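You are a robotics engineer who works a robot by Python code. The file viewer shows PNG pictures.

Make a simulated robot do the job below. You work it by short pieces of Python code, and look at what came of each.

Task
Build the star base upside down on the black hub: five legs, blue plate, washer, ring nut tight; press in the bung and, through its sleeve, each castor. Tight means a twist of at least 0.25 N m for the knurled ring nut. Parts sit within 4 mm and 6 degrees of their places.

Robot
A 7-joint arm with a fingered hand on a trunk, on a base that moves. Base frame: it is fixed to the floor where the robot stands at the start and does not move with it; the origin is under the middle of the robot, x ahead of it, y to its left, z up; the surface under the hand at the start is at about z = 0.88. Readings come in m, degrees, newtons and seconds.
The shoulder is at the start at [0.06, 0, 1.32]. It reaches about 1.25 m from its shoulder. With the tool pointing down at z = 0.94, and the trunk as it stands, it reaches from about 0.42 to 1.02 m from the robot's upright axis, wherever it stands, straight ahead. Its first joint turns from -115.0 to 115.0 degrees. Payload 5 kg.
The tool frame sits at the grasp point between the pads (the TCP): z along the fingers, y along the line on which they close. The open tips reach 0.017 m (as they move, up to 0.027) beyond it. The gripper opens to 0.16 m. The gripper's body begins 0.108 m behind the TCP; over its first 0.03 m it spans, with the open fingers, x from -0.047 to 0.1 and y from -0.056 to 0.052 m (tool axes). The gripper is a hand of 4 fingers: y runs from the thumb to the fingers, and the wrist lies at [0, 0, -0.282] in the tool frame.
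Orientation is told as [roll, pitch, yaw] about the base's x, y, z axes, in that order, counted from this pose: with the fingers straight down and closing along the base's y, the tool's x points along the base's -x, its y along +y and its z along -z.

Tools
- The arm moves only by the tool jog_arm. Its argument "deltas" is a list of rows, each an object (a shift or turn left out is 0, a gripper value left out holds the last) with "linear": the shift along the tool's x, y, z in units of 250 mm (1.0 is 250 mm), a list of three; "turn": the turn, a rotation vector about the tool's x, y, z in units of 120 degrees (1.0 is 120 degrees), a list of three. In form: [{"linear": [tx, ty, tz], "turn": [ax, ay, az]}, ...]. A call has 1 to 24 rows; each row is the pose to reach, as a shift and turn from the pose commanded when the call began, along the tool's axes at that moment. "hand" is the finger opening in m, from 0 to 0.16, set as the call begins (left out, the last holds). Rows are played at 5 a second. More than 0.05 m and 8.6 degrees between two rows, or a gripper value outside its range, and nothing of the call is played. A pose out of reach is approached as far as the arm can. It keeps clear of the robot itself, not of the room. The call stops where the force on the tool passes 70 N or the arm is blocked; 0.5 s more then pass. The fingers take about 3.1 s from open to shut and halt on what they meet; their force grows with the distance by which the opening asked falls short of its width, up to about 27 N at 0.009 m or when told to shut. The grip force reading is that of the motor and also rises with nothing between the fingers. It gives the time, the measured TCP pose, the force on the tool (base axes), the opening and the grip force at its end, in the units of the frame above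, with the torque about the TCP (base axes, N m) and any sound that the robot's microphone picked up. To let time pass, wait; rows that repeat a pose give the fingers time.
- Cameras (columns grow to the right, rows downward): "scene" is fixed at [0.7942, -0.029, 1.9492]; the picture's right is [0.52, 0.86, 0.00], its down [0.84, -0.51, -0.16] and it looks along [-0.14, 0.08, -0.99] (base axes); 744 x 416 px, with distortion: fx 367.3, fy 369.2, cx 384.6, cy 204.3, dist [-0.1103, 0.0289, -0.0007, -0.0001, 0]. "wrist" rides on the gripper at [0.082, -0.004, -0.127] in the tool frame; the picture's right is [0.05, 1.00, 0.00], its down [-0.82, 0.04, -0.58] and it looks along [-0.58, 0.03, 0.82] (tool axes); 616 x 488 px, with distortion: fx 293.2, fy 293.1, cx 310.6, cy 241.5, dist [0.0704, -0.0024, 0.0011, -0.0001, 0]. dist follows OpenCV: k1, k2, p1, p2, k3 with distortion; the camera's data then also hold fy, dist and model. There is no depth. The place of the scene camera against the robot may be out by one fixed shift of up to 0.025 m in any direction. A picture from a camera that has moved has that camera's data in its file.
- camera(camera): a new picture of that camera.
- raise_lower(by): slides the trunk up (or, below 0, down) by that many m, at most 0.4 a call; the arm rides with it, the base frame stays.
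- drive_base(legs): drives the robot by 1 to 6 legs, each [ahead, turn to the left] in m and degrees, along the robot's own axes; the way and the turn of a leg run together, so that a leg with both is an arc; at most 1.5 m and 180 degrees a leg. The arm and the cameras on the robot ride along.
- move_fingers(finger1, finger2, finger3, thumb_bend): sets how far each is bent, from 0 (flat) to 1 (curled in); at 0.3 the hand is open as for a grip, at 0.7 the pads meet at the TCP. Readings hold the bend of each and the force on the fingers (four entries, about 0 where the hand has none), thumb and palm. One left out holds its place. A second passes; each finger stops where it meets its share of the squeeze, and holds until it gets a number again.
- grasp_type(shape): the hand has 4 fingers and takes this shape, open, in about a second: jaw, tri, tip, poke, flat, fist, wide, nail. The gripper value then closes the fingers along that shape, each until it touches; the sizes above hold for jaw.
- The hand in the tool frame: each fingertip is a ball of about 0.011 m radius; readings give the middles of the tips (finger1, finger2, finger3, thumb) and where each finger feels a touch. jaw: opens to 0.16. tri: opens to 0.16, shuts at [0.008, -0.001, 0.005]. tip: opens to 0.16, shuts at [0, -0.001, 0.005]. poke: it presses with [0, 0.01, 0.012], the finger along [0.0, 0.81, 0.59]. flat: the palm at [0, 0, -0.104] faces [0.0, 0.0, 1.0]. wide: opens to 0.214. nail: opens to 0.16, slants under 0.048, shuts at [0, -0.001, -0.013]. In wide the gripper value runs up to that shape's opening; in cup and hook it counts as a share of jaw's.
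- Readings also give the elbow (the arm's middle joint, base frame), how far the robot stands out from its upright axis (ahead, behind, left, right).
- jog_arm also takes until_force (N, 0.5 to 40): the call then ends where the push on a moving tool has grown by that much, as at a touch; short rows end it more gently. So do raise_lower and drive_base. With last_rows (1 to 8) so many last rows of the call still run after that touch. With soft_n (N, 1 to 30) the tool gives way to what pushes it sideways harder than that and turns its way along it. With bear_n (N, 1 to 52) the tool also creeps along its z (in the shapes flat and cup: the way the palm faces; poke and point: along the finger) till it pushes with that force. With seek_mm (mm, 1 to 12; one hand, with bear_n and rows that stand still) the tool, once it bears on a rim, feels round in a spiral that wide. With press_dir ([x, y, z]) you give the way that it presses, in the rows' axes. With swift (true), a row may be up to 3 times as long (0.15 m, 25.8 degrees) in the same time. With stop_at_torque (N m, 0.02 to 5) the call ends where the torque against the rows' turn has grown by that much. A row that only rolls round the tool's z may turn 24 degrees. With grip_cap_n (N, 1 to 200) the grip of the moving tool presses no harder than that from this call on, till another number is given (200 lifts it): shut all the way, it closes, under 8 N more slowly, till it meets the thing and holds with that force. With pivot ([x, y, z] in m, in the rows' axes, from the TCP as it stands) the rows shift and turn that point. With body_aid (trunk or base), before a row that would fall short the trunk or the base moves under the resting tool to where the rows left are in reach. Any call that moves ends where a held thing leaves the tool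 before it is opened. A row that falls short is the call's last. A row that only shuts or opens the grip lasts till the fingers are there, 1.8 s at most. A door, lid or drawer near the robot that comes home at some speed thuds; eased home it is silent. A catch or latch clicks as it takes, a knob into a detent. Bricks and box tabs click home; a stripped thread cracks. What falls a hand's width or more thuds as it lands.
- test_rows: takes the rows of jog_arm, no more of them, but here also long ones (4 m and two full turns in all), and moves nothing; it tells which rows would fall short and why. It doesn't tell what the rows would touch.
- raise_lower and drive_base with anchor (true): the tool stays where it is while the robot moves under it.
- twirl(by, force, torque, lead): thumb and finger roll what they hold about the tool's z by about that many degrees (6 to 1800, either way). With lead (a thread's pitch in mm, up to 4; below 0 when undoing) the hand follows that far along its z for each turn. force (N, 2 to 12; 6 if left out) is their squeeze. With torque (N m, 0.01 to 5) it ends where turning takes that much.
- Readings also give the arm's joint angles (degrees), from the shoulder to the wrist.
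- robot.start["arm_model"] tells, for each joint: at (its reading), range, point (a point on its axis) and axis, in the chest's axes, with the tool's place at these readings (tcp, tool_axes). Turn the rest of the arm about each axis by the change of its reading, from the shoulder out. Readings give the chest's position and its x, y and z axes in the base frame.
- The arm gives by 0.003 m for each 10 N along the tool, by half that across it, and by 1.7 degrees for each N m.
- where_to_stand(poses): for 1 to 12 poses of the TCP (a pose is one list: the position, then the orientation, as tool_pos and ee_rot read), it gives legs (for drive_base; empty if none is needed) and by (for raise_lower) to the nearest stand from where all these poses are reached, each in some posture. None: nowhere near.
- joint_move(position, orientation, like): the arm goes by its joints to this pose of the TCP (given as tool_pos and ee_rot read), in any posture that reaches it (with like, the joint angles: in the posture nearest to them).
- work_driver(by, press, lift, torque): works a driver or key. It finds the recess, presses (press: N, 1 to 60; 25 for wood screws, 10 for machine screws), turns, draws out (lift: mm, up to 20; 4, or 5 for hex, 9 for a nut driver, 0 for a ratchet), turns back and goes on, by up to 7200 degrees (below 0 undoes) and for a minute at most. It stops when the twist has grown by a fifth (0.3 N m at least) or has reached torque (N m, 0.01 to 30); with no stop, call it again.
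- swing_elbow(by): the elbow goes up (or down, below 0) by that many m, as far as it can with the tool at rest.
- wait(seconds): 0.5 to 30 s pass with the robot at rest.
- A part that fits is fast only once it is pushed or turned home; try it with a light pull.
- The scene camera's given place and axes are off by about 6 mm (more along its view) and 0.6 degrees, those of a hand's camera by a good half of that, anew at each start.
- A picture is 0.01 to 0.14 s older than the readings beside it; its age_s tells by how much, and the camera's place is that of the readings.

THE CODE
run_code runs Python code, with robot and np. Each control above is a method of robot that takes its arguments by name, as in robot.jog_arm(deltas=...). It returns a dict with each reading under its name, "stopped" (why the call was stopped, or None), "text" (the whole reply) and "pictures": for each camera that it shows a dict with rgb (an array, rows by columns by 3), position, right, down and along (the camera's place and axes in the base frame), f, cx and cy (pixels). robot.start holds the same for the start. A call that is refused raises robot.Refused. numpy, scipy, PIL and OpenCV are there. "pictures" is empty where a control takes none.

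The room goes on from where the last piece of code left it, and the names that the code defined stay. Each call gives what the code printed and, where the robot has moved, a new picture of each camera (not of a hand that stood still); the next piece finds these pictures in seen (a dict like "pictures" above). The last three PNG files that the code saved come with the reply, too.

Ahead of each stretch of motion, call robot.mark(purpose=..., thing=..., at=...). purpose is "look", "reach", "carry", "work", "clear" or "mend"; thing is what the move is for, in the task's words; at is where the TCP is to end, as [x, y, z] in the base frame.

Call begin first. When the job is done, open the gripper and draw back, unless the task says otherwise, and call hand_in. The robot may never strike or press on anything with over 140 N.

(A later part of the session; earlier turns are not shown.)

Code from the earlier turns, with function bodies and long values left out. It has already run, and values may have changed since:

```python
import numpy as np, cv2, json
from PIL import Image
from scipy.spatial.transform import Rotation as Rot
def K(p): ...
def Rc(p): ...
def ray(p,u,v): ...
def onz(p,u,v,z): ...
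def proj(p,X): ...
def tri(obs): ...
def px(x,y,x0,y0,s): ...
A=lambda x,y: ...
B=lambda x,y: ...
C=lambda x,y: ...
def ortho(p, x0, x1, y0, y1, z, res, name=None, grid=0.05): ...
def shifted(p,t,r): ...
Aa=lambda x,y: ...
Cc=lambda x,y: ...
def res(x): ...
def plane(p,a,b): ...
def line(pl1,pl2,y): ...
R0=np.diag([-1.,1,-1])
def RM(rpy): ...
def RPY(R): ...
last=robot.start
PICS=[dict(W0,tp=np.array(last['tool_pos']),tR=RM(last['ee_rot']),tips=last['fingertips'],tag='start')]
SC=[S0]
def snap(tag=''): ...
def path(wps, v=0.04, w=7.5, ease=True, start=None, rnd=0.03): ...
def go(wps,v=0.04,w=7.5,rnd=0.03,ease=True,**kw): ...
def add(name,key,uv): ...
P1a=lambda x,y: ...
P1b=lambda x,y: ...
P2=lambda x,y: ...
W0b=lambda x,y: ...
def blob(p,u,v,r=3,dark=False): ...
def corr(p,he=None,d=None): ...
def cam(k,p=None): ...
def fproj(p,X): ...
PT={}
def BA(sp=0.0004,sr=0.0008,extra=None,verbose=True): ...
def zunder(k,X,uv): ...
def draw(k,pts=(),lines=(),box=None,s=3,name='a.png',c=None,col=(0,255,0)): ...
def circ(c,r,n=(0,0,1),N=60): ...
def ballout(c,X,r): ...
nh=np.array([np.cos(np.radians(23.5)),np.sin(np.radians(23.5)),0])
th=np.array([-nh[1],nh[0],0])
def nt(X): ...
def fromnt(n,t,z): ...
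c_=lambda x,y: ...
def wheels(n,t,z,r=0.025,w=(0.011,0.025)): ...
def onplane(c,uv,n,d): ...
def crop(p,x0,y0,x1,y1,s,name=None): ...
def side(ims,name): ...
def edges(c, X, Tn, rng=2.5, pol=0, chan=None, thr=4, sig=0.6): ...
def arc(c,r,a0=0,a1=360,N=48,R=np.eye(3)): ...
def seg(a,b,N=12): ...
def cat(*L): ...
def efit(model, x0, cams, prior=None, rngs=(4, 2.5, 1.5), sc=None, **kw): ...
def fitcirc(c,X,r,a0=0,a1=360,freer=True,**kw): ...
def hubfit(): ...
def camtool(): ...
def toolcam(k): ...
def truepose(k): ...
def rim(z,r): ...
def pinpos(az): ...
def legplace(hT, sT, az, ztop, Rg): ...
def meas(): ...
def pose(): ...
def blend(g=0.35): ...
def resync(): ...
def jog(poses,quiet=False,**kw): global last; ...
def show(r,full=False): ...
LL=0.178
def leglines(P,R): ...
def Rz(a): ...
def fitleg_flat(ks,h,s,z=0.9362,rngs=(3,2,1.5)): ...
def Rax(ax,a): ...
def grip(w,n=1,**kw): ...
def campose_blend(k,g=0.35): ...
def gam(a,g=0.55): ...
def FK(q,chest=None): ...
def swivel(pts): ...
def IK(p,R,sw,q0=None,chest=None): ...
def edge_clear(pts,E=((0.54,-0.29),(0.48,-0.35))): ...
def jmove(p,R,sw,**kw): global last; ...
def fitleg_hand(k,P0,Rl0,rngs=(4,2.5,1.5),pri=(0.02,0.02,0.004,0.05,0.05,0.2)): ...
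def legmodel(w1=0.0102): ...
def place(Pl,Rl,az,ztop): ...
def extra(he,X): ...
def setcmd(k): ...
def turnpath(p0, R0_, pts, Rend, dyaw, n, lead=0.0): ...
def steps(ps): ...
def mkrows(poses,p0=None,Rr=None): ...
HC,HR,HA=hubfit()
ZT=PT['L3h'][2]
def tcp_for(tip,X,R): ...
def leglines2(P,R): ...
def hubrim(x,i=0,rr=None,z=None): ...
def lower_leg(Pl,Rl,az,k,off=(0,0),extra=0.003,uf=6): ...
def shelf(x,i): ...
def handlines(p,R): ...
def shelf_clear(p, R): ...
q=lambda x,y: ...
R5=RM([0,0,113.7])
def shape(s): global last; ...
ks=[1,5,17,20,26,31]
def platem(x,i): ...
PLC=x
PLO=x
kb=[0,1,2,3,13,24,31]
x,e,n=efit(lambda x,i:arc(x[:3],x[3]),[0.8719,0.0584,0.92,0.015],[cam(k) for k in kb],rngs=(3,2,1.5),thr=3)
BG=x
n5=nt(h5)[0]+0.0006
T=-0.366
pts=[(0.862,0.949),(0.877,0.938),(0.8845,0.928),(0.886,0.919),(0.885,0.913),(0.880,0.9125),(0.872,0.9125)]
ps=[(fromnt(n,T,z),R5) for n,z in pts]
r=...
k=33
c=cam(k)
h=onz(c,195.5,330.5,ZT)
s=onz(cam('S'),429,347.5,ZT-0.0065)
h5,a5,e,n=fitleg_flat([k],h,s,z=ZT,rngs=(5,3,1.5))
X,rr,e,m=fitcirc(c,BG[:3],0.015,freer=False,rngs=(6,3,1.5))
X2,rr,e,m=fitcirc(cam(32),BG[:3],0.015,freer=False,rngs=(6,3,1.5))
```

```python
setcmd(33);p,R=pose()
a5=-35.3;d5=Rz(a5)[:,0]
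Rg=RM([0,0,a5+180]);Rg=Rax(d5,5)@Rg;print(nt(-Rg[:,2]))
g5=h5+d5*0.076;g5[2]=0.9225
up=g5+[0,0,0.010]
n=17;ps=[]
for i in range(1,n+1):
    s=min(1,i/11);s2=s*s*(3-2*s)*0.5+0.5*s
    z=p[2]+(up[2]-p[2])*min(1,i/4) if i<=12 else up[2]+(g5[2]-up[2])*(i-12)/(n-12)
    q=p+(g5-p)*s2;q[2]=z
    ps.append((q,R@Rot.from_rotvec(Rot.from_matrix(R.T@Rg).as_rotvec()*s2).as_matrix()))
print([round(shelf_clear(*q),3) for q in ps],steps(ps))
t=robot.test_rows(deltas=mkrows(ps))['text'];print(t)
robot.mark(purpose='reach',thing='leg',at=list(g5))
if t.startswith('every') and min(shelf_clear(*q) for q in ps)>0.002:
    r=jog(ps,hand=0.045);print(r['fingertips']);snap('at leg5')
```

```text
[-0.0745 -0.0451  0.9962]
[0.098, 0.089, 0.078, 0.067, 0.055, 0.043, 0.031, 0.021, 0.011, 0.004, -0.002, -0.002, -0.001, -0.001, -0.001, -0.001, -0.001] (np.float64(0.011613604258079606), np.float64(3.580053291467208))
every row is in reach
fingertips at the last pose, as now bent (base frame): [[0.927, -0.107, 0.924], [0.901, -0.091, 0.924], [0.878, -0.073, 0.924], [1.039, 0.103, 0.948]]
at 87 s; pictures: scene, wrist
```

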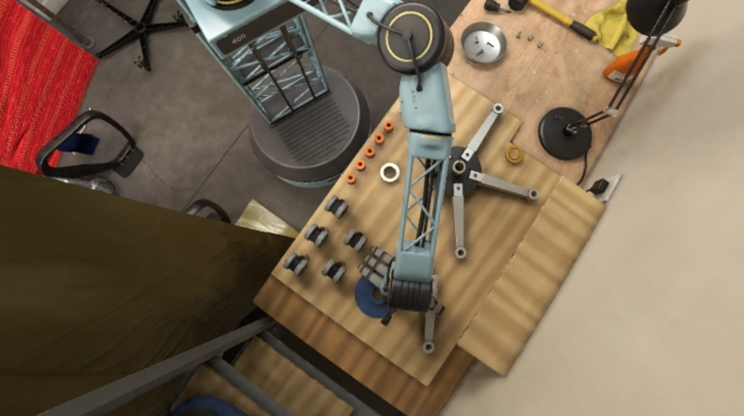

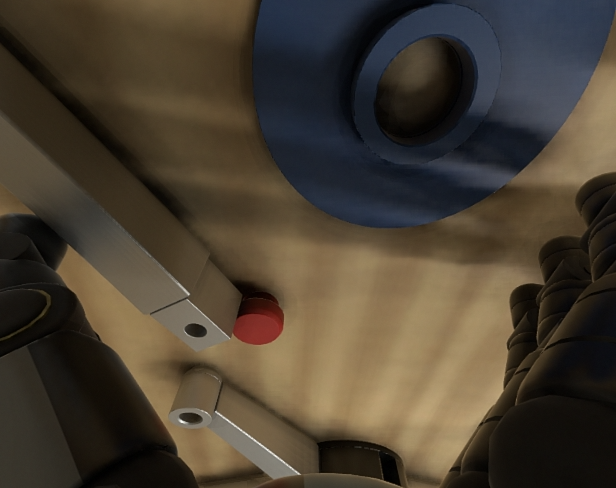

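```python
Rg=Rax(th,-7.5)@RM([0,0,a5+180])
g5=h5+d5*0.068-nh*0.002;g5[2]=0.9245
up=g5+[0,0,0.010]
n=17;ps=[]
for i in range(1,n+1):
    s=min(1,i/11);s2=s*s*(3-2*s)*0.5+0.5*s
    z=p[2]+(up[2]-p[2])*min(1,i/4) if i<=12 else up[2]+(g5[2]-up[2])*(i-12)/(n-12)
    q=p+(g5-p)*s2;q[2]=z
    ps.append((q,R@Rot.from_rotvec(Rot.from_matrix(R.T@Rg).as_rotvec()*s2).as_matrix()))
print([round(shelf_clear(*q),3) for q in ps],steps(ps))
print([ (g5+Rg@np.array(t))[2].round(4) for t in([.03,.033,.006],[0,.033,.006],[-.03,.033,.006],[0,-.036,.004])])
t=robot.test_rows(deltas=mkrows(ps))['text'];print(t)
robot.mark(purpose='reach',thing='leg',at=list(g5))
if t.startswith('every') and min(shelf_clear(*q) for q in ps)>0.002:
    r=jog(ps,hand=0.045);print(r['fingertips']);snap('at leg5')
```

```text
[0.098, 0.09, 0.081, 0.071, 0.061, 0.05, 0.04, 0.031, 0.023, 0.017, 0.012, 0.012, 0.013, 0.013, 0.014, 0.014, 0.014] (np.float64(0.011207846712713736), np.float64(3.631123306688122))
[np.float64(0.9169), np.float64(0.9149), np.float64(0.9128), np.float64(0.9246)]
every row is in reach
fingertips at the last pose, as now bent (base frame): [[0.918, -0.103, 0.925], [0.893, -0.087, 0.923], [0.869, -0.069, 0.921], [1.029, 0.107, 0.953]]
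t=91.3 tool_pos=[0.9628, 0.0089, 0.9241] ee_rot=[-6.1, 4.0, 144.6] wrist_force=[-0.7, -0.8, -1.0] wrist_torque=[0.03, -0.03, 0.0] width=0.0916 grip_force=0.1 finger forces=[0.0, 0.0, 0.0, 0.0, 0.0, 0.0] STOP: None
   ['joint angles: [-24.2, 82.5, -59.0, 59.8, 72.9, 63.3, 93.7]', "joints allow a turn about the tool's z of: [80.0, -320.0]", 'stops so far: 1']
   err mm [ 2.7 -2.4 -0.4]
[[0.0304, 0.033, 0.0068], [-0.0007, 0.0329, 0.0065], [-0.03, 0.0327, 0.0054], [-0.0006, -0.0914, 0.0038]]
pic 34 at leg5
at 91 s; pictures: scene, wrist
```

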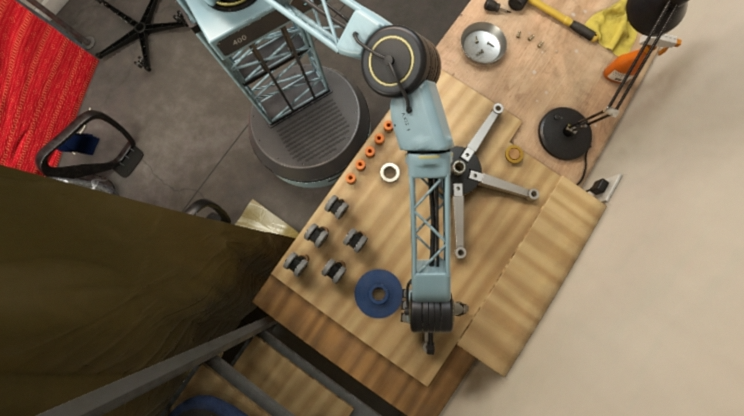

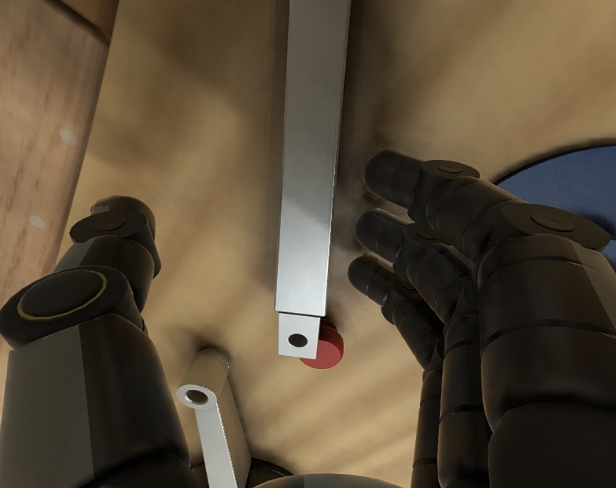

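```python
r=grip(0.0,n=2)
snap('gripped5')
```

```text
t=94.5 tool_pos=[0.963, 0.009, 0.9236] ee_rot=[-6.1, 4.0, 144.6] wrist_force=[0.4, -1.5, 0.1] wrist_torque=[-0.03, 0.04, -0.04] width=0.024 grip_force=26.5 finger forces=[8.4, 7.0, 8.4, 0.0, 23.6, 0.0] STOP: None
   ['mean force: [-0.19, -0.46, 0.09]', 'touch: [[0.0305, 0.0118, 0.007], [0.0006, 0.0107, 0.0061], [-0.0305, 0.0127, 0.0068], [-0.0003, -0.0161, 0.0016]]', 'joint angles: [-24.2, 82.6, -59.0, 59.7, 72.9, 63.3, 93.8]', "joints allow a turn about the tool's z of: [80.0, -320.0]", 'stops so far: 1']
   err mm [ 0.2  0.1 -0.5]
   tips [[0.0301, 0.017, 0.0062], [-0.001, 0.0193, 0.0054], [-0.0295, 0.0197, 0.0056], [-0.0002, -0.0247, 0.0032]]
pic 35 gripped5
at 95 s; pictures: scene, wrist
```

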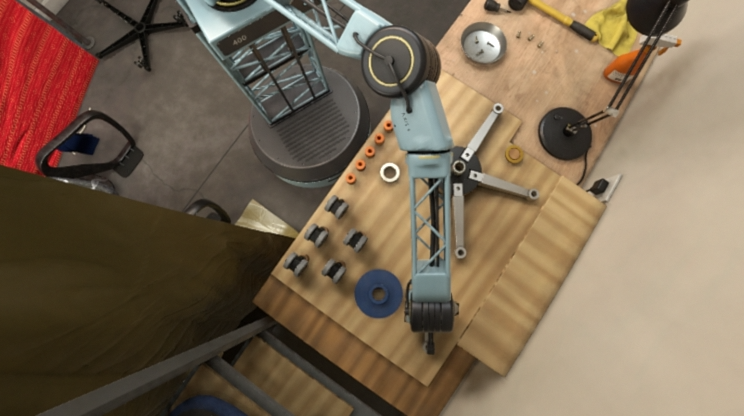

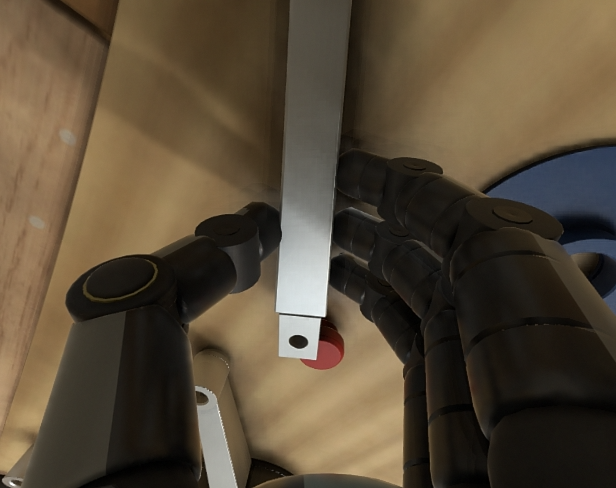

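```python
p,R=pose()
robot.mark(purpose='carry',thing='leg',at=[0.657,0.156,0.925])
ps=path([(p+[0,0,0.026]-th*0.004,R),(p+[0,0,0.06]-nh*0.07+th*0.03,R)],v=0.026,rnd=0.008)
print([round(shelf_clear(*q),3) for q in ps])
r=jog(ps);snap('lift5');k=len(PICS)-1
p34,R34=truepose(34)
h,a,e,n=fitleg_flat([34],h5,h5+Rz(a5)[:,0]*LL,z=ZT,rngs=(6,3,1.5));print(nt(h),a,e,n)
P0,Rl0=R34.T@(h-p34),R34.T@Rz(a)
pri=(0.02,0.02,0.004,0.05,0.01,0.2)
Pa,Ra=fitleg_hand(34,P0,Rl0,pri=pri);Pb,Rb=fitleg_hand(k,Pa,Ra,rngs=(6,3,1.5),pri=pri)
side([draw(34,c=toolcam(34),lines=leglines2(Pa,Ra),box=(250,0,360,370),s=4,name=None),draw(k,c=toolcam(k),lines=leglines2(Pb,Rb),box=(250,0,360,370),s=4,name=None),crop(PICS[k],250,0,360,370,4)],'a.png')
```

```text
[0.01, 0.012, 0.031, 0.049, 0.065, 0.072]
t=96.2 tool_pos=[0.887, 0.0092, 0.9827] ee_rot=[-6.2, 4.1, 144.6] wrist_force=[-0.3, -0.3, -2.9] wrist_torque=[-0.02, 0.02, 0.0] width=0.024 grip_force=27.6 finger forces=[8.1, 7.3, 8.3, 0.1, 23.5, 0.0] STOP: None
   ['touch: [[0.0299, 0.0101, 0.0071], [0.0006, 0.0111, 0.0061], [-0.0309, 0.0126, 0.0066], [0.0, -0.0156, 0.0032]]', 'joint angles: [-32.0, 73.5, -60.1, 79.4, 73.6, 61.7, 84.2]', "joints allow a turn about the tool's z of: [90.0, -330.0]", 'stops so far: 1']
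   err mm [ 0.3  0.7 -1.2]
pic 36 lift5
[ 0.8521 -0.3149  0.9364] -35.43922208552705 0.2686373788056701 [64]
inhand [-4.4  0.1  3.2] [-0.1   0.02 -0.2 ] 0.10776912522861637 [65]
inhand [-0.1  0.3 -0.8] [ 0.19 -0.01 -0.16] 0.2307257982693942 [69]
at 96 s; pictures: scene, wrist, a.png
```

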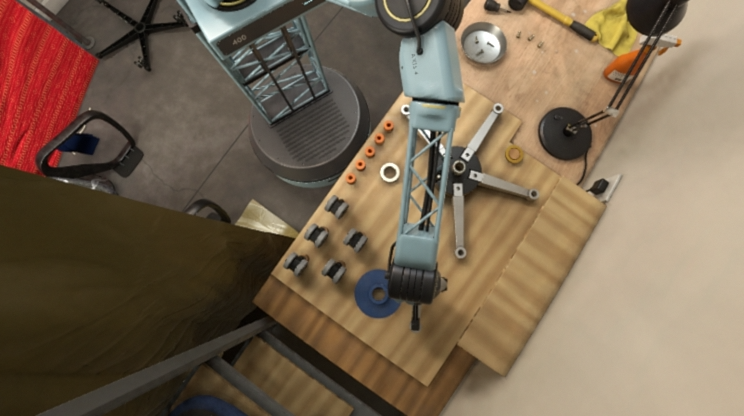

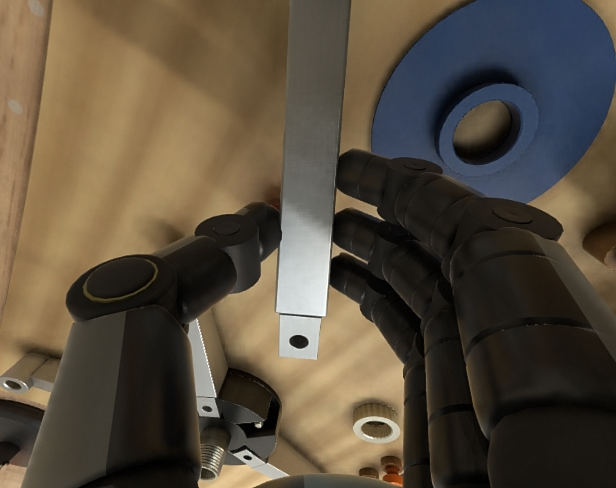

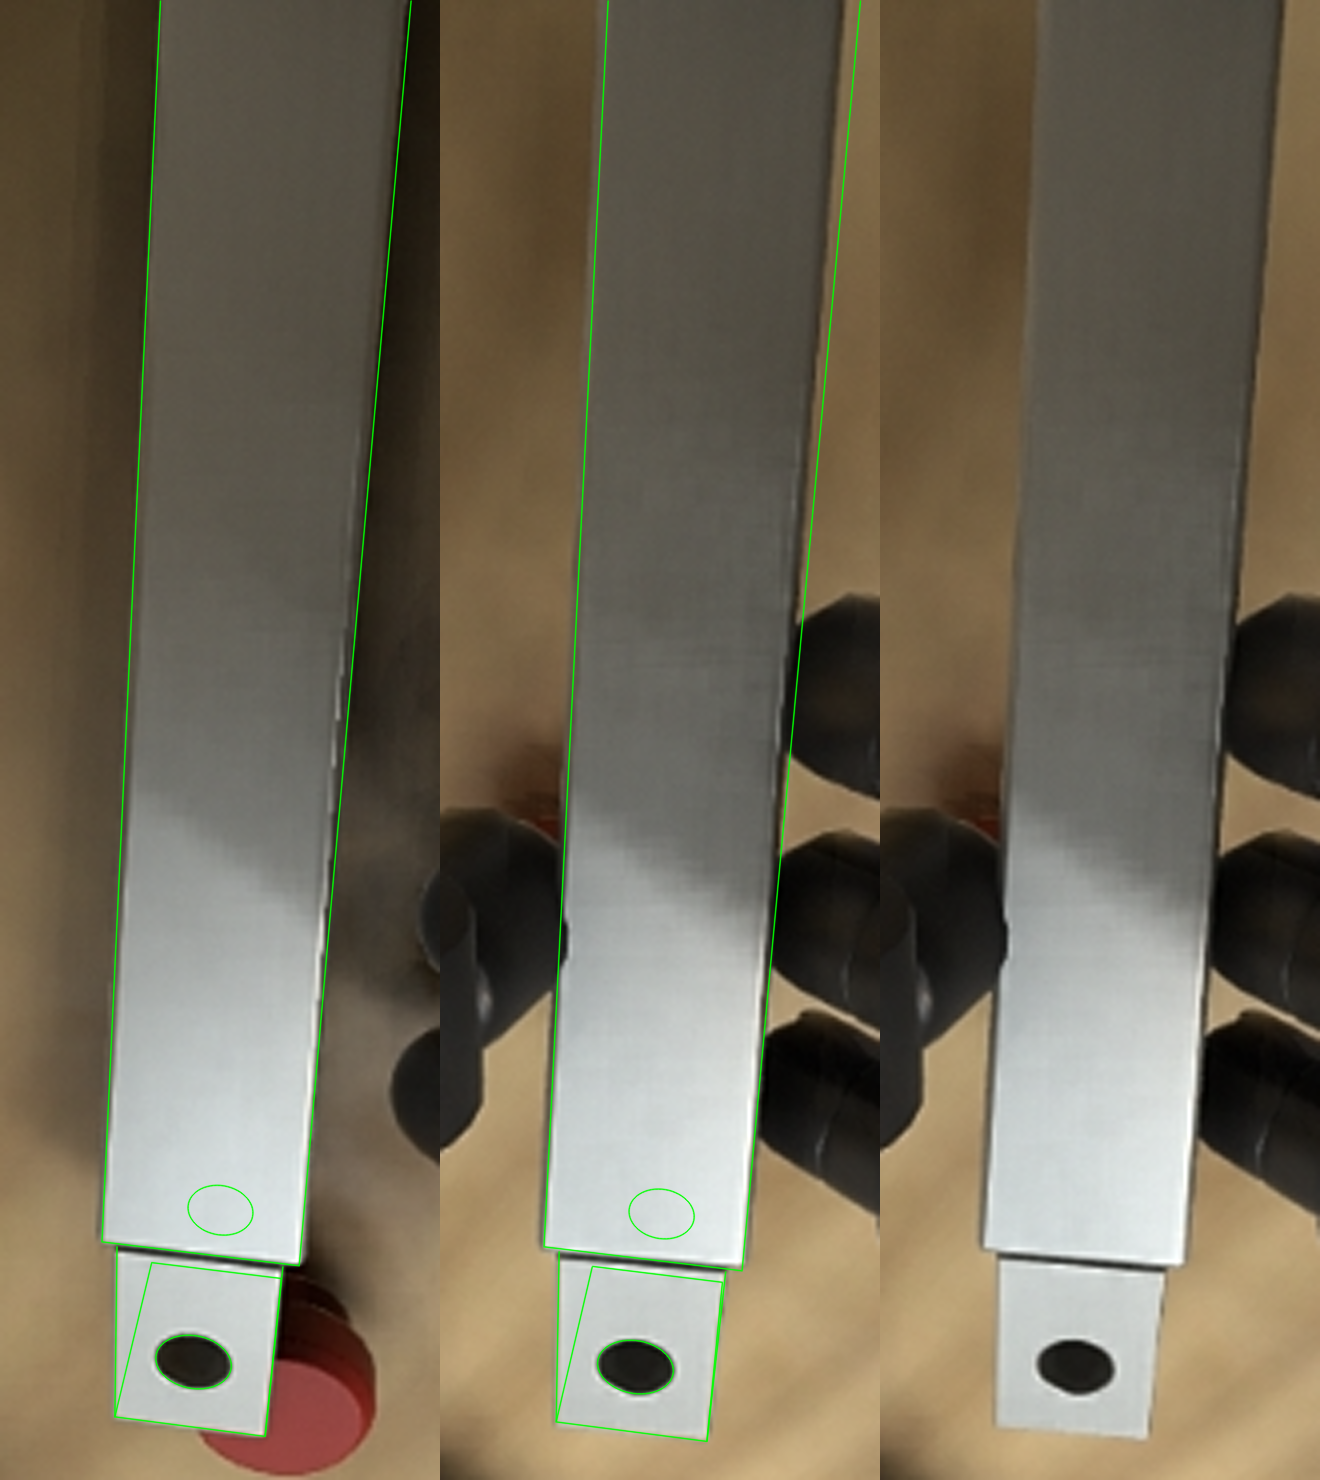

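```python
LM2=cat(arc([0,0,0],0.0058,N=24),seg([-0.0146,-0.010,0],[-0.0146,0.010,0],14),seg([0.0215,-0.010,0],[0.0215,0.010,0],14),arc([LL,0,-0.007],0.0152,140,220,10),
        *[seg([-0.012,s*0.012,0],[0.019,s*0.012,0],10) for s in(-1,1)],*[seg([0.026,s*0.0139,-0.001],[0.15,s*0.0098,-0.0124],24) for s in(-1,1)])
def track(ka,kb,P0,Rl0,M,pri=(0.01,0.01,0.001,0.05,0.004,0.1),rngs=(4,2,1.2),**kw):
    ca,cb=toolcam(ka),toolcam(kb)
    X=P0+M[0]@Rl0.T;T=M[1]@Rl0.T
    e,nrm,ok=edges(ca,X,T,rng=2.5,**kw)
    # move the model points onto the edges seen in the first picture
    dep=(X-ca['position'])@ca['along'];D=np.array([ray(ca,*u) for u in e]);X2=ca['position']+D*(dep/(D@ca['along']))[:,None]
    Mo=((X2-P0)@Rl0)[ok];To=M[1][ok]
    def un(x): return P0+x[:3],Rl0@Rot.from_rotvec(x[3:]).as_matrix()
    def m(x,i): P,R=un(x);return P+Mo@R.T,To@R.T
    x,er,n=efit(m,np.zeros(6),[cb],prior=np.array(pri),rngs=rngs,sc=[1e-3]*3+[1e-2]*3,**kw);print('track',np.round(x[:3]*1000,1),np.degrees(x[3:]).round(2),er,n);return un(x)
Pl,Rl=track(34,36,P0,Rl0,LM2)
setcmd(36);p,R=pose()
pt,Rt=place(Pl,Rl,HA+216,0.982);print(pt,RPY(Rt))
ps=path([(pt+[0.02,-0.025,0.025],Rt),(pt,Rt)],v=0.04,w=8,rnd=0.025)
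print(steps(ps))
t=robot.test_rows(deltas=mkrows(ps))['text'];print(t)
for sw in(55,65,75,85): qq,e=IK(pt,Rt,sw,q0=[-55,70,-60,100,78,60,160]);print(qq.round(),e,FK(qq)[2][3])
```

```text
track [-0.2  0.4 -0.7] [ 2.53 -0.07 -0.1 ] 0.13396439767332263 [112]
[0.6539 0.1578 0.9678] [-3.7163  4.0061 77.9469]
(np.float64(0.029006178846319012), np.float64(7.97850992014572))
every row is in reach
fingertips at the last pose, as now bent (base frame): [[0.633, 0.132, 0.963], [0.638, 0.161, 0.961], [0.644, 0.19, 0.959], [0.681, 0.152, 0.967]]
[-62.  67. -62. 112.  74.  52. 154.] 6.106226635438361e-13 [0.3121 0.3976 1.4925]
[-66.  75. -69. 112.  81.  60. 151.] 1.3703343789829336e-13 [0.2962 0.4266 1.4367]
[-68.  82. -75. 112.  86.  68. 150.] 2.220446049250313e-13 [0.2827 0.4457 1.3761]
[-70.  90. -82. 112.  92.  77. 150.] 3.3306690738754696e-13 [0.2722 0.4542 1.3127]
at 96 s; pictures: scene, wrist
```

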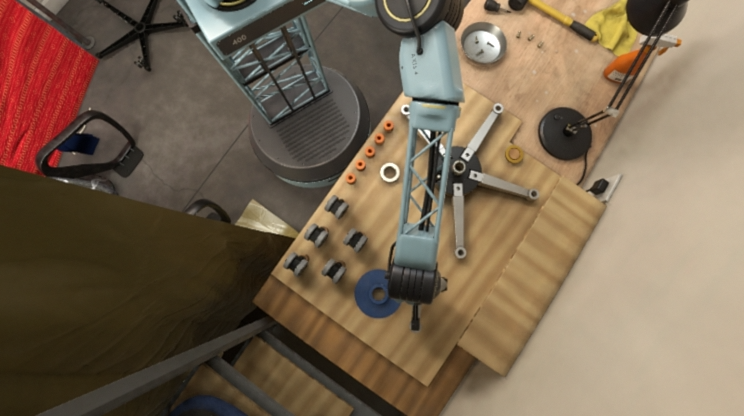

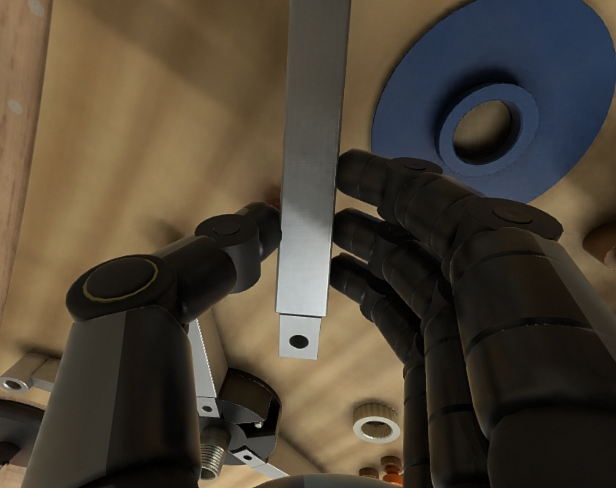

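```python
ps=path([(pt+[0.025,-0.008,0.028],Rt),(pt,Rt)],v=0.04,w=8,rnd=0.025)
robot.mark(purpose='carry',thing='leg',at=list(pt-[0,0,0.045]))
r=jog(ps);snap('over slot258');k=len(PICS)-1
c=cam(k);offs=[]
for j in (0,1,2,4):
    X=pinpos(HA+72*j)+[0,0,ZT-HC[2]]
    Y,rr,e,m=fitcirc(c,X,0.0058,freer=False,rngs=(4,2,1.5));offs.append(Y-X);print(j,(Y-X)*1000,e)
Y,rr,e,m=fitcirc(c,PT['hubtop'],0.0132,freer=False,rngs=(4,2,1.5));print((Y-PT['hubtop'])*1000,e)
Pl2,Rl2=track(34,k,P0,Rl0,LM2)
draw(k,pts=[pinpos(HA+72*i)+[0,0,ZT-HC[2]] for i in range(5)]+[PT['hubtop']],lines=[rim(ZT-0.0007,0.0712),circ(PT['hubtop'],0.0135)],box=(190,280,420,440),s=6);
```

```text
t=98.9 tool_pos=[0.6567, 0.1569, 0.9687] ee_rot=[-3.5, 4.1, 77.9] wrist_force=[0.2, 0.8, -3.5] wrist_torque=[0.02, -0.02, 0.01] width=0.024 grip_force=26.6 finger forces=[7.9, 7.3, 8.2, 0.0, 23.5, 0.0] STOP: None
   ['touch: [[0.0295, 0.0099, 0.0063], [0.0001, 0.0105, 0.0054], [-0.0313, 0.0118, 0.007], [0.0005, -0.0158, 0.0039]]', 'joint angles: [-64.3, 72.3, -66.5, 111.1, 78.2, 57.4, 152.4]', "joints allow a turn about the tool's z of: [20.0, -360.0]", 'stops so far: 1']
   err mm [ 2.8 -0.9  0.9]
pic 37 over slot258
0 [2.0587 1.1291 0.    ] 0.356280622726958
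1 [1.4605 2.0589 0.    ] 0.23681434925809663
2 [0.4796 0.5875 0.    ] 0.24926805468149543
4 [1.4272 1.6508 0.    ] 0.23991678787619242
[1.1236 1.9466 0.    ] 0.32412011433659116
track [ 1.   0.6 -2. ] [ 3.5   0.03 -0.06] 0.17841642164392998 [103]
at 99 s; pictures: scene, wrist, a.png
```

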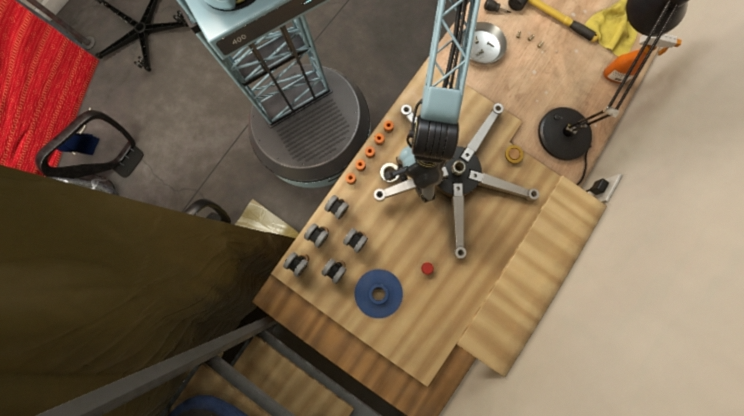

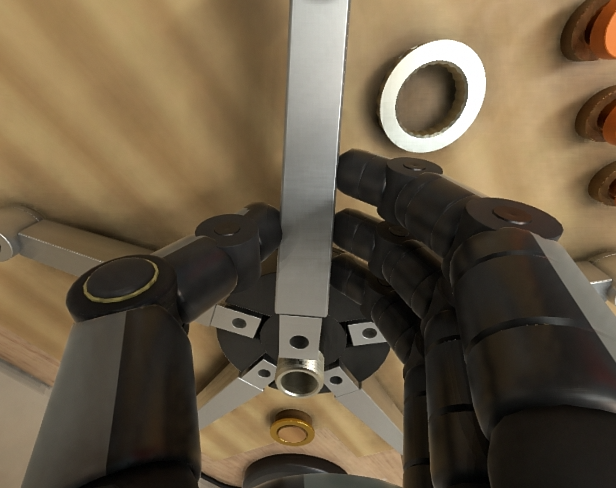

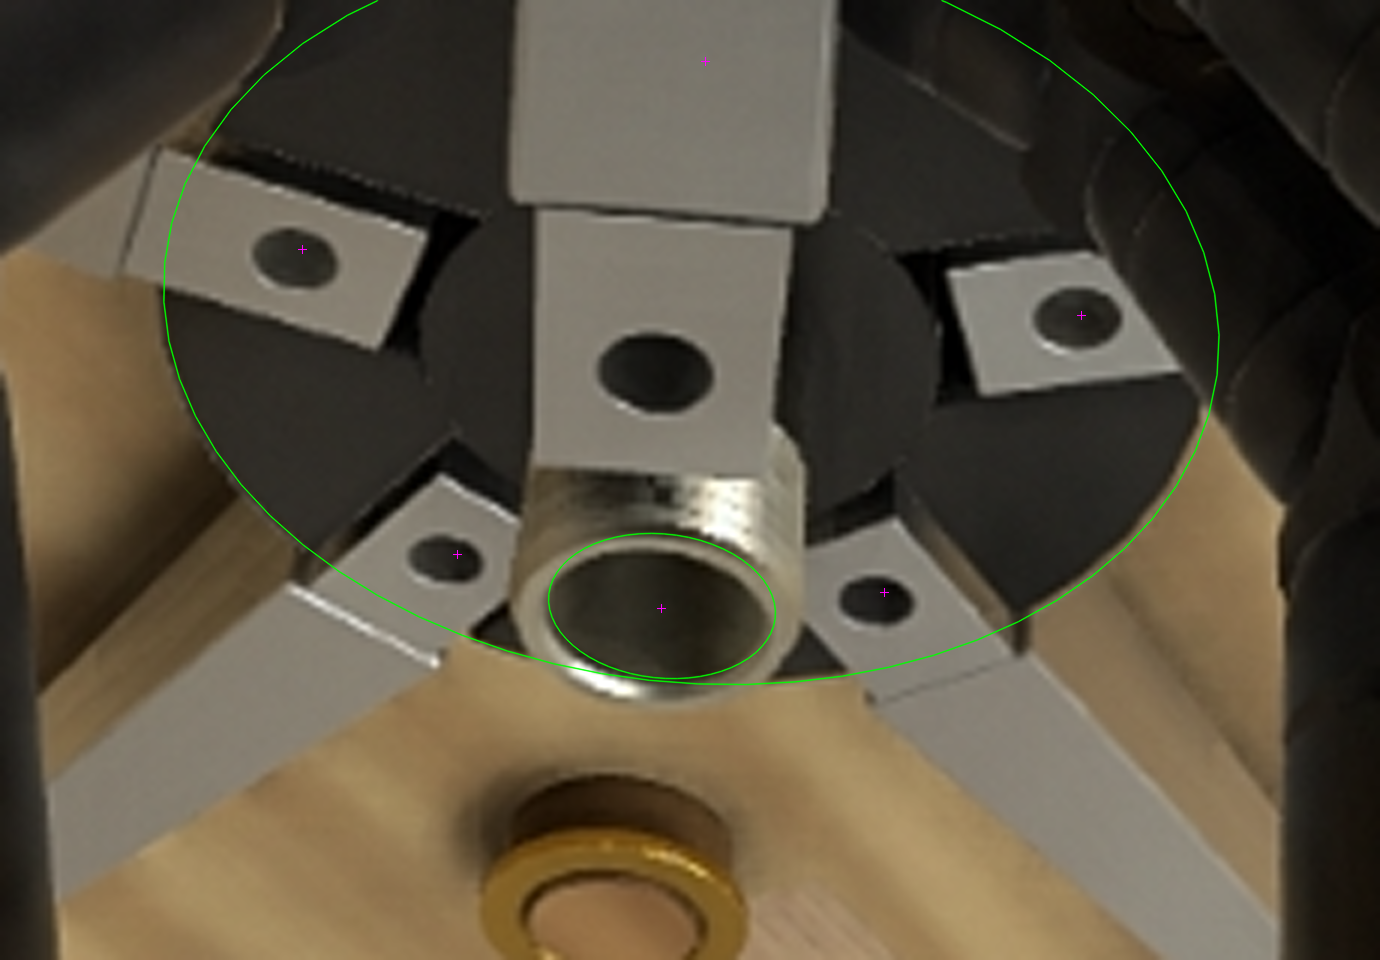

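```python
SC.append(seen['scene'])
Rl=Rl@Rax([1,0,0],0.5)
r=lower_leg(Pl+[0.0003,0.0001,-0.0003],Rl,HA+216,37,off=np.array([0.0011,0.0012]),uf=8)
snap('in slot258');k=len(PICS)-1
p,R=truepose(k)
h,a,e,n=fitleg_flat([k],p+R@Pl,p+R@(Pl+Rl[:,0]*LL),z=ZT,rngs=(6,3,1.5));print(h-pinpos(HA+216),a%360,HA+216,e,n)
```

```text
corr mm [ -0.8   1.7 -46.6] [0.0935 0.3121 0.0745]
t=101.0 tool_pos=[0.657, 0.1575, 0.9414] ee_rot=[-3.3, 3.4, 77.9] wrist_force=[-1.3, -3.4, 0.6] wrist_torque=[0.17, 0.0, -0.05] width=0.0241 grip_force=27.4 finger forces=[8.5, 7.0, 9.4, 0.0, 24.6, 0.0] STOP: stopped in row 8: the force on the tool changed by as much as was asked; the commanded pose now lies on the row's line, as far along as the tool got
   ['touch: [[0.0305, 0.0093, 0.0056], [-0.0007, 0.0099, 0.0056], [-0.0306, 0.0114, 0.0061], [0.0003, -0.0163, 0.0031]]', 'joint angles: [-63.1, 73.2, -64.0, 110.8, 80.6, 55.8, 151.0]', "joints allow a turn about the tool's z of: [20.0, -360.0]", 'stops so far: 1', "stopped in row 8: the force on the tool changed by as much as was asked; the commanded pose now lies on the row's line, as far along as the tool got"]
   err mm [ 2.  -1.8 22.5]
pic 38 in slot258
[0.001  0.0005 0.0063] 256.9903880388117 257.59689586740393 0.25812693934939546 [33]
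at 101 s; pictures: scene, wrist
```

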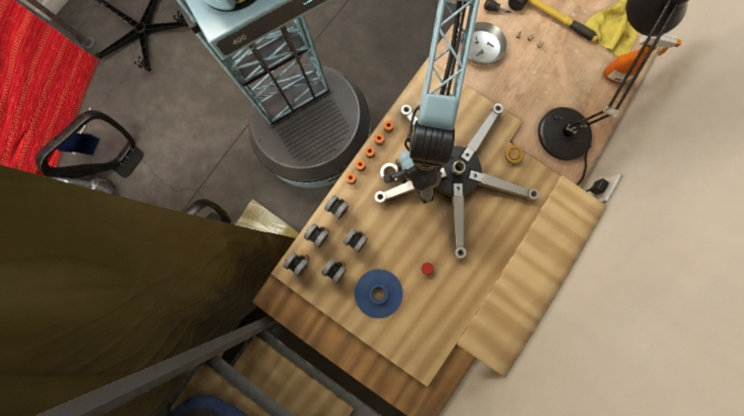

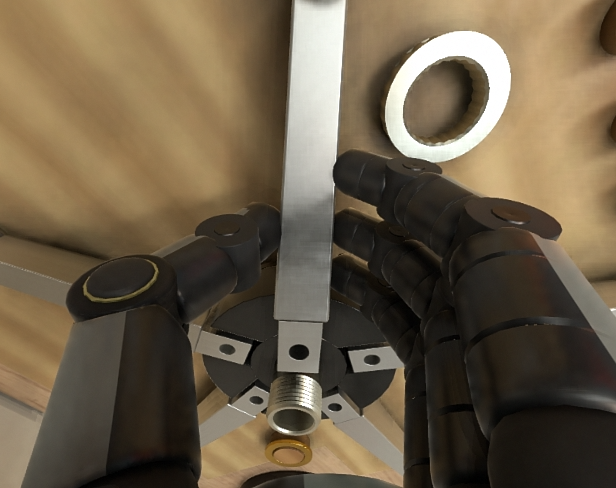

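```python
SC.append(seen['scene'])
for k in (34,35,36,37,38): print(k,truepose(k)[0],PICS[k]['tp'])
def sockS(im,X):
    c=cam('S',im);m=lambda x,i:cat(arc([x[0],x[1],X[2]],0.0152,N=32),arc([x[0],x[1],X[2]],0.008,N=24))
    x,e,n=efit(m,X[:2],[c],rngs=(2,1.5,1.0),sig=0.4);return np.array([x[0],x[1],X[2]]),e
for j in (0,1,2,4):
    az=np.radians(HA+72*j);X=np.array([HC[0]+(HR+LL)*np.cos(az),HC[1]+(HR+LL)*np.sin(az),ZT-0.0065])
    Y,e=sockS(SC[-1],X);print(j,'socket off nominal',np.round((Y-X)*1000,1),e)
p,R=truepose(37);X=p+R@(Pl+Rl@[LL,0,-0.0065]);Y,e=sockS(SC[-2],X);print('held',X,(Y-X)*1000,e)
Pc,Rc_=track(37,38,Pl,Rl@Rax([0,1,0],0),LM2,pri=(0.002,0.01,0.02,0.05,0.2,0.1),rngs=(12,8,4,2,1.2))
side([crop(PICS[37],200,280,410,440,4),crop(PICS[38],200,280,410,440,4)],'a.png')
side([crop(SC[-2],365,140,490,215,7),crop(SC[-1],365,140,490,215,7)],'b.png')
```

```text
34 [0.9594 0.0099 0.9228] [0.9628 0.0089 0.9241]
35 [0.9596 0.0102 0.9224] [0.963  0.009  0.9236]
36 [0.8837 0.0106 0.9843] [0.887  0.0092 0.9827]
37 [0.6559 0.1576 0.9685] [0.6567 0.1569 0.9687]
38 [0.6536 0.1597 0.9407] [0.657  0.1575 0.9414]
0 socket off nominal [0.7 0.2 0. ] 0.11824504117960402
1 socket off nominal [0.1 0.7 0. ] 0.10960795693561043
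2 socket off nominal [-0.1 -1.2  0. ] 0.12021444329717229
4 socket off nominal [0.3 0.6 0. ] 0.12284863149840833
held [0.6349 0.0483 0.9762] [-0.3611  0.0938  0.    ] 0.09834089494909087
track [ 2.5  0.1 -8.3] [1.88 7.43 0.1 ] 0.08691397056602529 [115]
at 101 s; pictures: a.png, b.png
```

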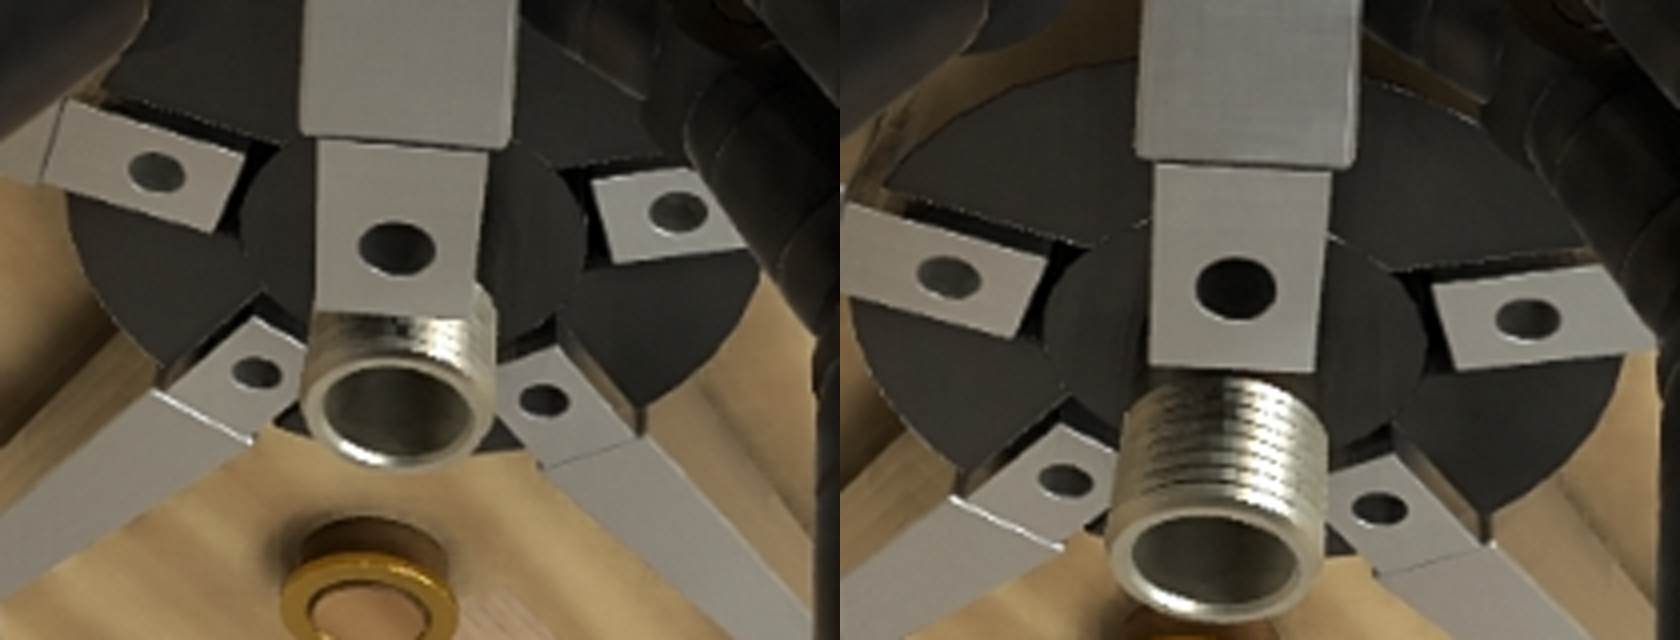

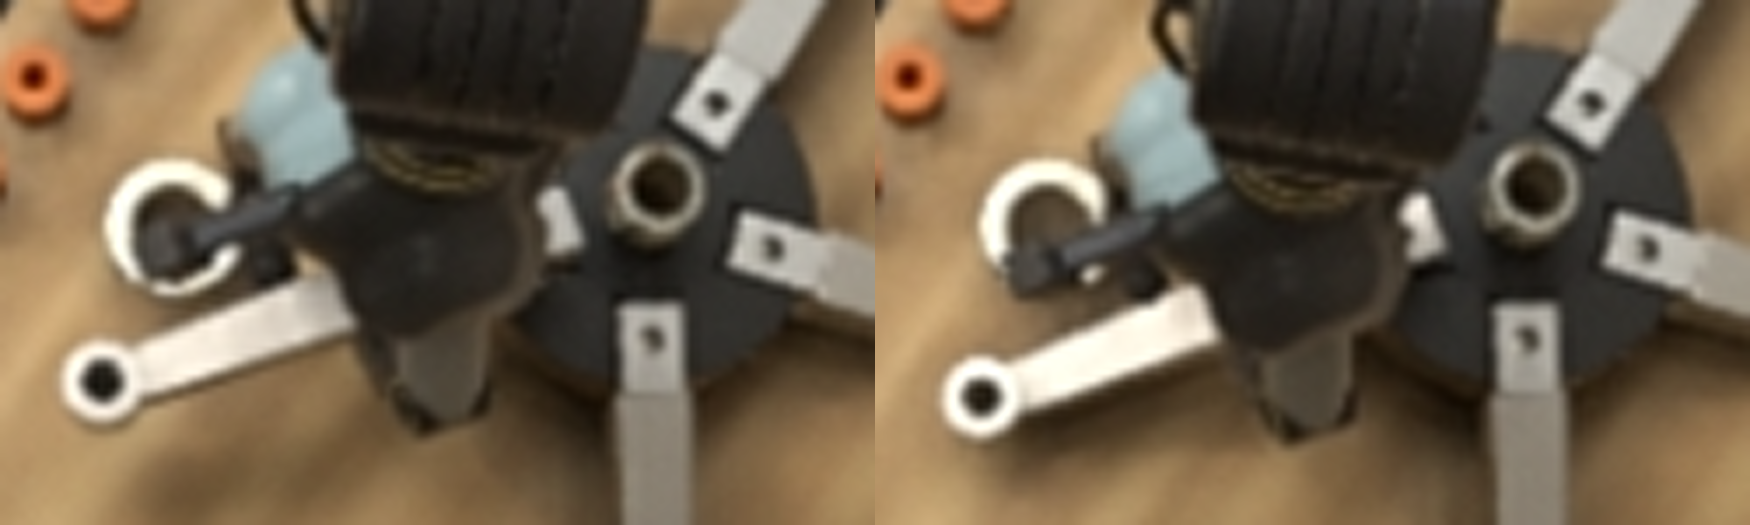

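```python
p,R=truepose(38)
hb=p+R@(Pc+Rc_@[0,0,-0.0335]);print('hole bottom - pin top',(hb-pinpos(HA+216))*1000)
X=p+R@(Pc+Rc_@[LL,0,-0.0065]);Y,e=sockS(SC[-1],X);print('socket',X,(Y-X)*1000,e)
c=cam(38)
for j in (0,1,2,4):
    Xh=pinpos(HA+72*j)+[0,0,ZT-HC[2]]
    Yh,rr,e,m=fitcirc(c,Xh,0.0058,freer=False,rngs=(4,2,1.5));print(j,(Yh-Xh)*1000,e)
for t in last['fingertips']: print('tip in leg frame',Rc_.T@(np.array(t)-Pc))
print(RPY(R@Rc_@R0))
```

```text
hole bottom - pin top [1.0028 4.211  0.9818]
socket [0.6331 0.0509 0.9323] [ 0.4354 -0.9936  0.    ] 0.11335275406578754
0 [0.2679 0.3493 0.    ] 0.3459240154398234
1 [0.2165 1.0682 0.    ] 0.254000990065864
2 [-0.4756  0.2465  0.    ] 0.2659347294800922
4 [-0.2581  1.5721  0.    ] 0.24733178859777163
tip in leg frame [ 0.0982 -0.02   -0.0144]
tip in leg frame [ 0.0676 -0.0226 -0.0198]
tip in leg frame [ 0.0397 -0.0232 -0.0257]
tip in leg frame [ 0.0673  0.0214 -0.0165]
[   1.9498    8.2089 -102.266 ]
at 101 s; pictures: none, as the robot has not moved
```

```python
setcmd(38);p,R=pose()
pt,Rt=place(Pc,Rc_,HA+216,0.9705);pt[:2]+=[-0.0001,0.0007]
robot.mark(purpose='mend',thing='leg',at=list(pt))
ps=path([(p+[0,0,0.006],R),(pt,Rt)],v=0.008,w=3,rnd=0)
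r=jog(ps);snap('over slot258 b');k=len(PICS)-1
SC.append(robot.camera(camera='scene')['pictures']['scene'])
Pd,Rd=track(37,k,Pc,Rc_,LM2,pri=(0.002,0.01,0.02,0.05,0.2,0.1),rngs=(3,2,1.2)) if False else track(38,k,Pc,Rc_,LM2,pri=(0.001,0.01,0.02,0.05,0.1,0.1),rngs=(4,2,1.2))
p,R=truepose(k)
hb=p+R@(Pd+Rd@[0,0,-0.0335]);print('hole bottom - pin top',(hb-pinpos(HA+216))*1000,RPY(R@Rd@R0))
X=p+R@(Pd+Rd@[LL,0,-0.0065]);Y,e=sockS(SC[-1],X)
def sockpos(j,z=None):
    az=np.radians(HA+72*j);return np.array([HC[0]+(HR+LL)*np.cos(az),HC[1]+(HR+LL)*np.sin(az),ZT-0.0065 if z is None else z])
print('socket scene - wrist',(Y-X)*1000,'scene - nominal',(Y-sockpos(3))*1000)
c=cam(k)
for j in (0,1,2,4):
    Xh=pinpos(HA+72*j)+[0,0,ZT-HC[2]]
    Yh,rr,e,m=fitcirc(c,Xh,0.0058,freer=False,rngs=(4,2,1.5));print(j,(Yh-Xh)*1000,e)
```

```text
t=102.3 tool_pos=[0.6571, 0.1583, 0.9561] ee_rot=[-1.1, 12.1, 78.4] wrist_force=[-0.4, 0.2, -3.0] wrist_torque=[0.04, -0.01, -0.06] width=0.0238 grip_force=27.1 finger forces=[8.3, 6.7, 8.7, 0.1, 23.7, 0.0] STOP: None
   ['touch: [[0.0308, 0.0099, 0.0058], [0.0003, 0.0109, 0.0056], [-0.0305, 0.0117, 0.0064], [0.0007, -0.0165, 0.0028]]', 'joint angles: [-65.8, 76.2, -67.5, 106.3, 69.9, 59.5, 161.2]', "joints allow a turn about the tool's z of: [10.0, -360.0]", 'stops so far: 1']
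   err mm [ 3.7  0.1 -0.5]
pic 39 over slot258 b
track [-0.5  0.6  1.3] [ 1.11 -1.1   0.27] 0.08717288967784631 [118]
hole bottom - pin top [1.1947 1.4845 3.4279] [   0.9209   -1.7469 -101.9244]
socket scene - wrist [-0.8101 -0.4067  0.    ] scene - nominal [ 1.6107  1.7465 36.0134]
0 [ 1.4959 -0.3675  0.    ] 0.3526592931549291
1 [1.5538 0.3571 0.    ] 0.3762139491054485
2 [ 0.9816 -0.535   0.    ] 0.25146677037215487
4 [0.9994 0.9352 0.    ] 0.2515016910380729
at 102 s; pictures: scene, wrist
```

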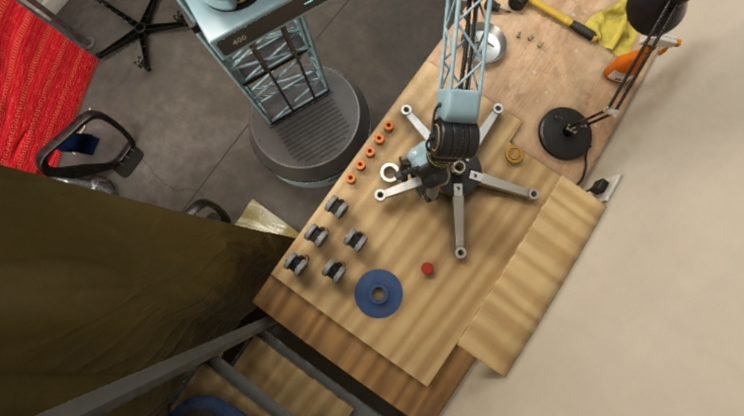

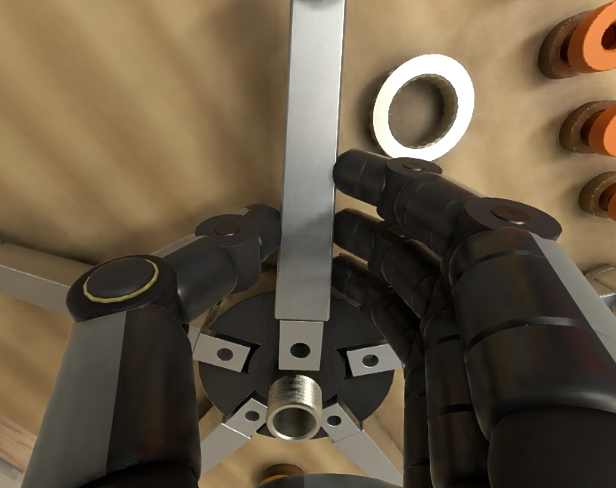

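```python
setcmd(39);p,R=pose()
pt,Rt=place(Pd,Rd,HA+216,ZT);pt[:2]+=[0.0011,0.0003];print((pt-p)*1000)
robot.mark(purpose='carry',thing='leg',at=list(pt))
zs=[0.0315,0.029,0.026,0.022,0.018,0.013,0.008,0.004,0.001,-0.001]
r=jog([(pt+[0,0,z],Rt) for z in zs],until_force=5)
snap('in slot258');k=len(PICS)-1
Pe,Re=track(39,k,Pd,Rd,LM2,pri=(0.001,0.01,0.02,0.05,0.1,0.1),rngs=(6,3,1.2))
p,R=truepose(k);print((p+R@Pe-pinpos(HA+216))*1000,p+R@Pe,RPY(R@Re@R0))
```

```text
[ -0.4609  -1.7172 -32.5938]
t=104.6 tool_pos=[0.6554, 0.1561, 0.924] ee_rot=[-0.1, 10.3, 78.0] wrist_force=[-0.6, 3.0, -0.1] wrist_torque=[0.01, 0.0, -0.01] width=0.0237 grip_force=26.8 finger forces=[8.8, 7.1, 9.4, 0.1, 24.4, 0.1] STOP: None
   ['touch: [[0.0303, 0.0092, 0.0062], [0.0003, 0.0113, 0.0056], [-0.031, 0.0118, 0.0059], [-0.0004, -0.0163, 0.0032]]', 'joint angles: [-63.7, 77.3, -64.7, 105.8, 72.8, 58.3, 159.7]', "joints allow a turn about the tool's z of: [10.0, -360.0]", 'stops so far: 1']
   err mm [ 0.8 -1.8  2.3]
pic 40 in slot258
track [-0.3 -0.2  0.3] [-0.16 -0.19 -0.1 ] 0.07781446692173444 [119]
[0.1559 0.1753 5.9751] [0.6714 0.2226 0.9361] [  -0.0544   -0.1688 -102.5928]
at 105 s; pictures: scene, wrist
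```

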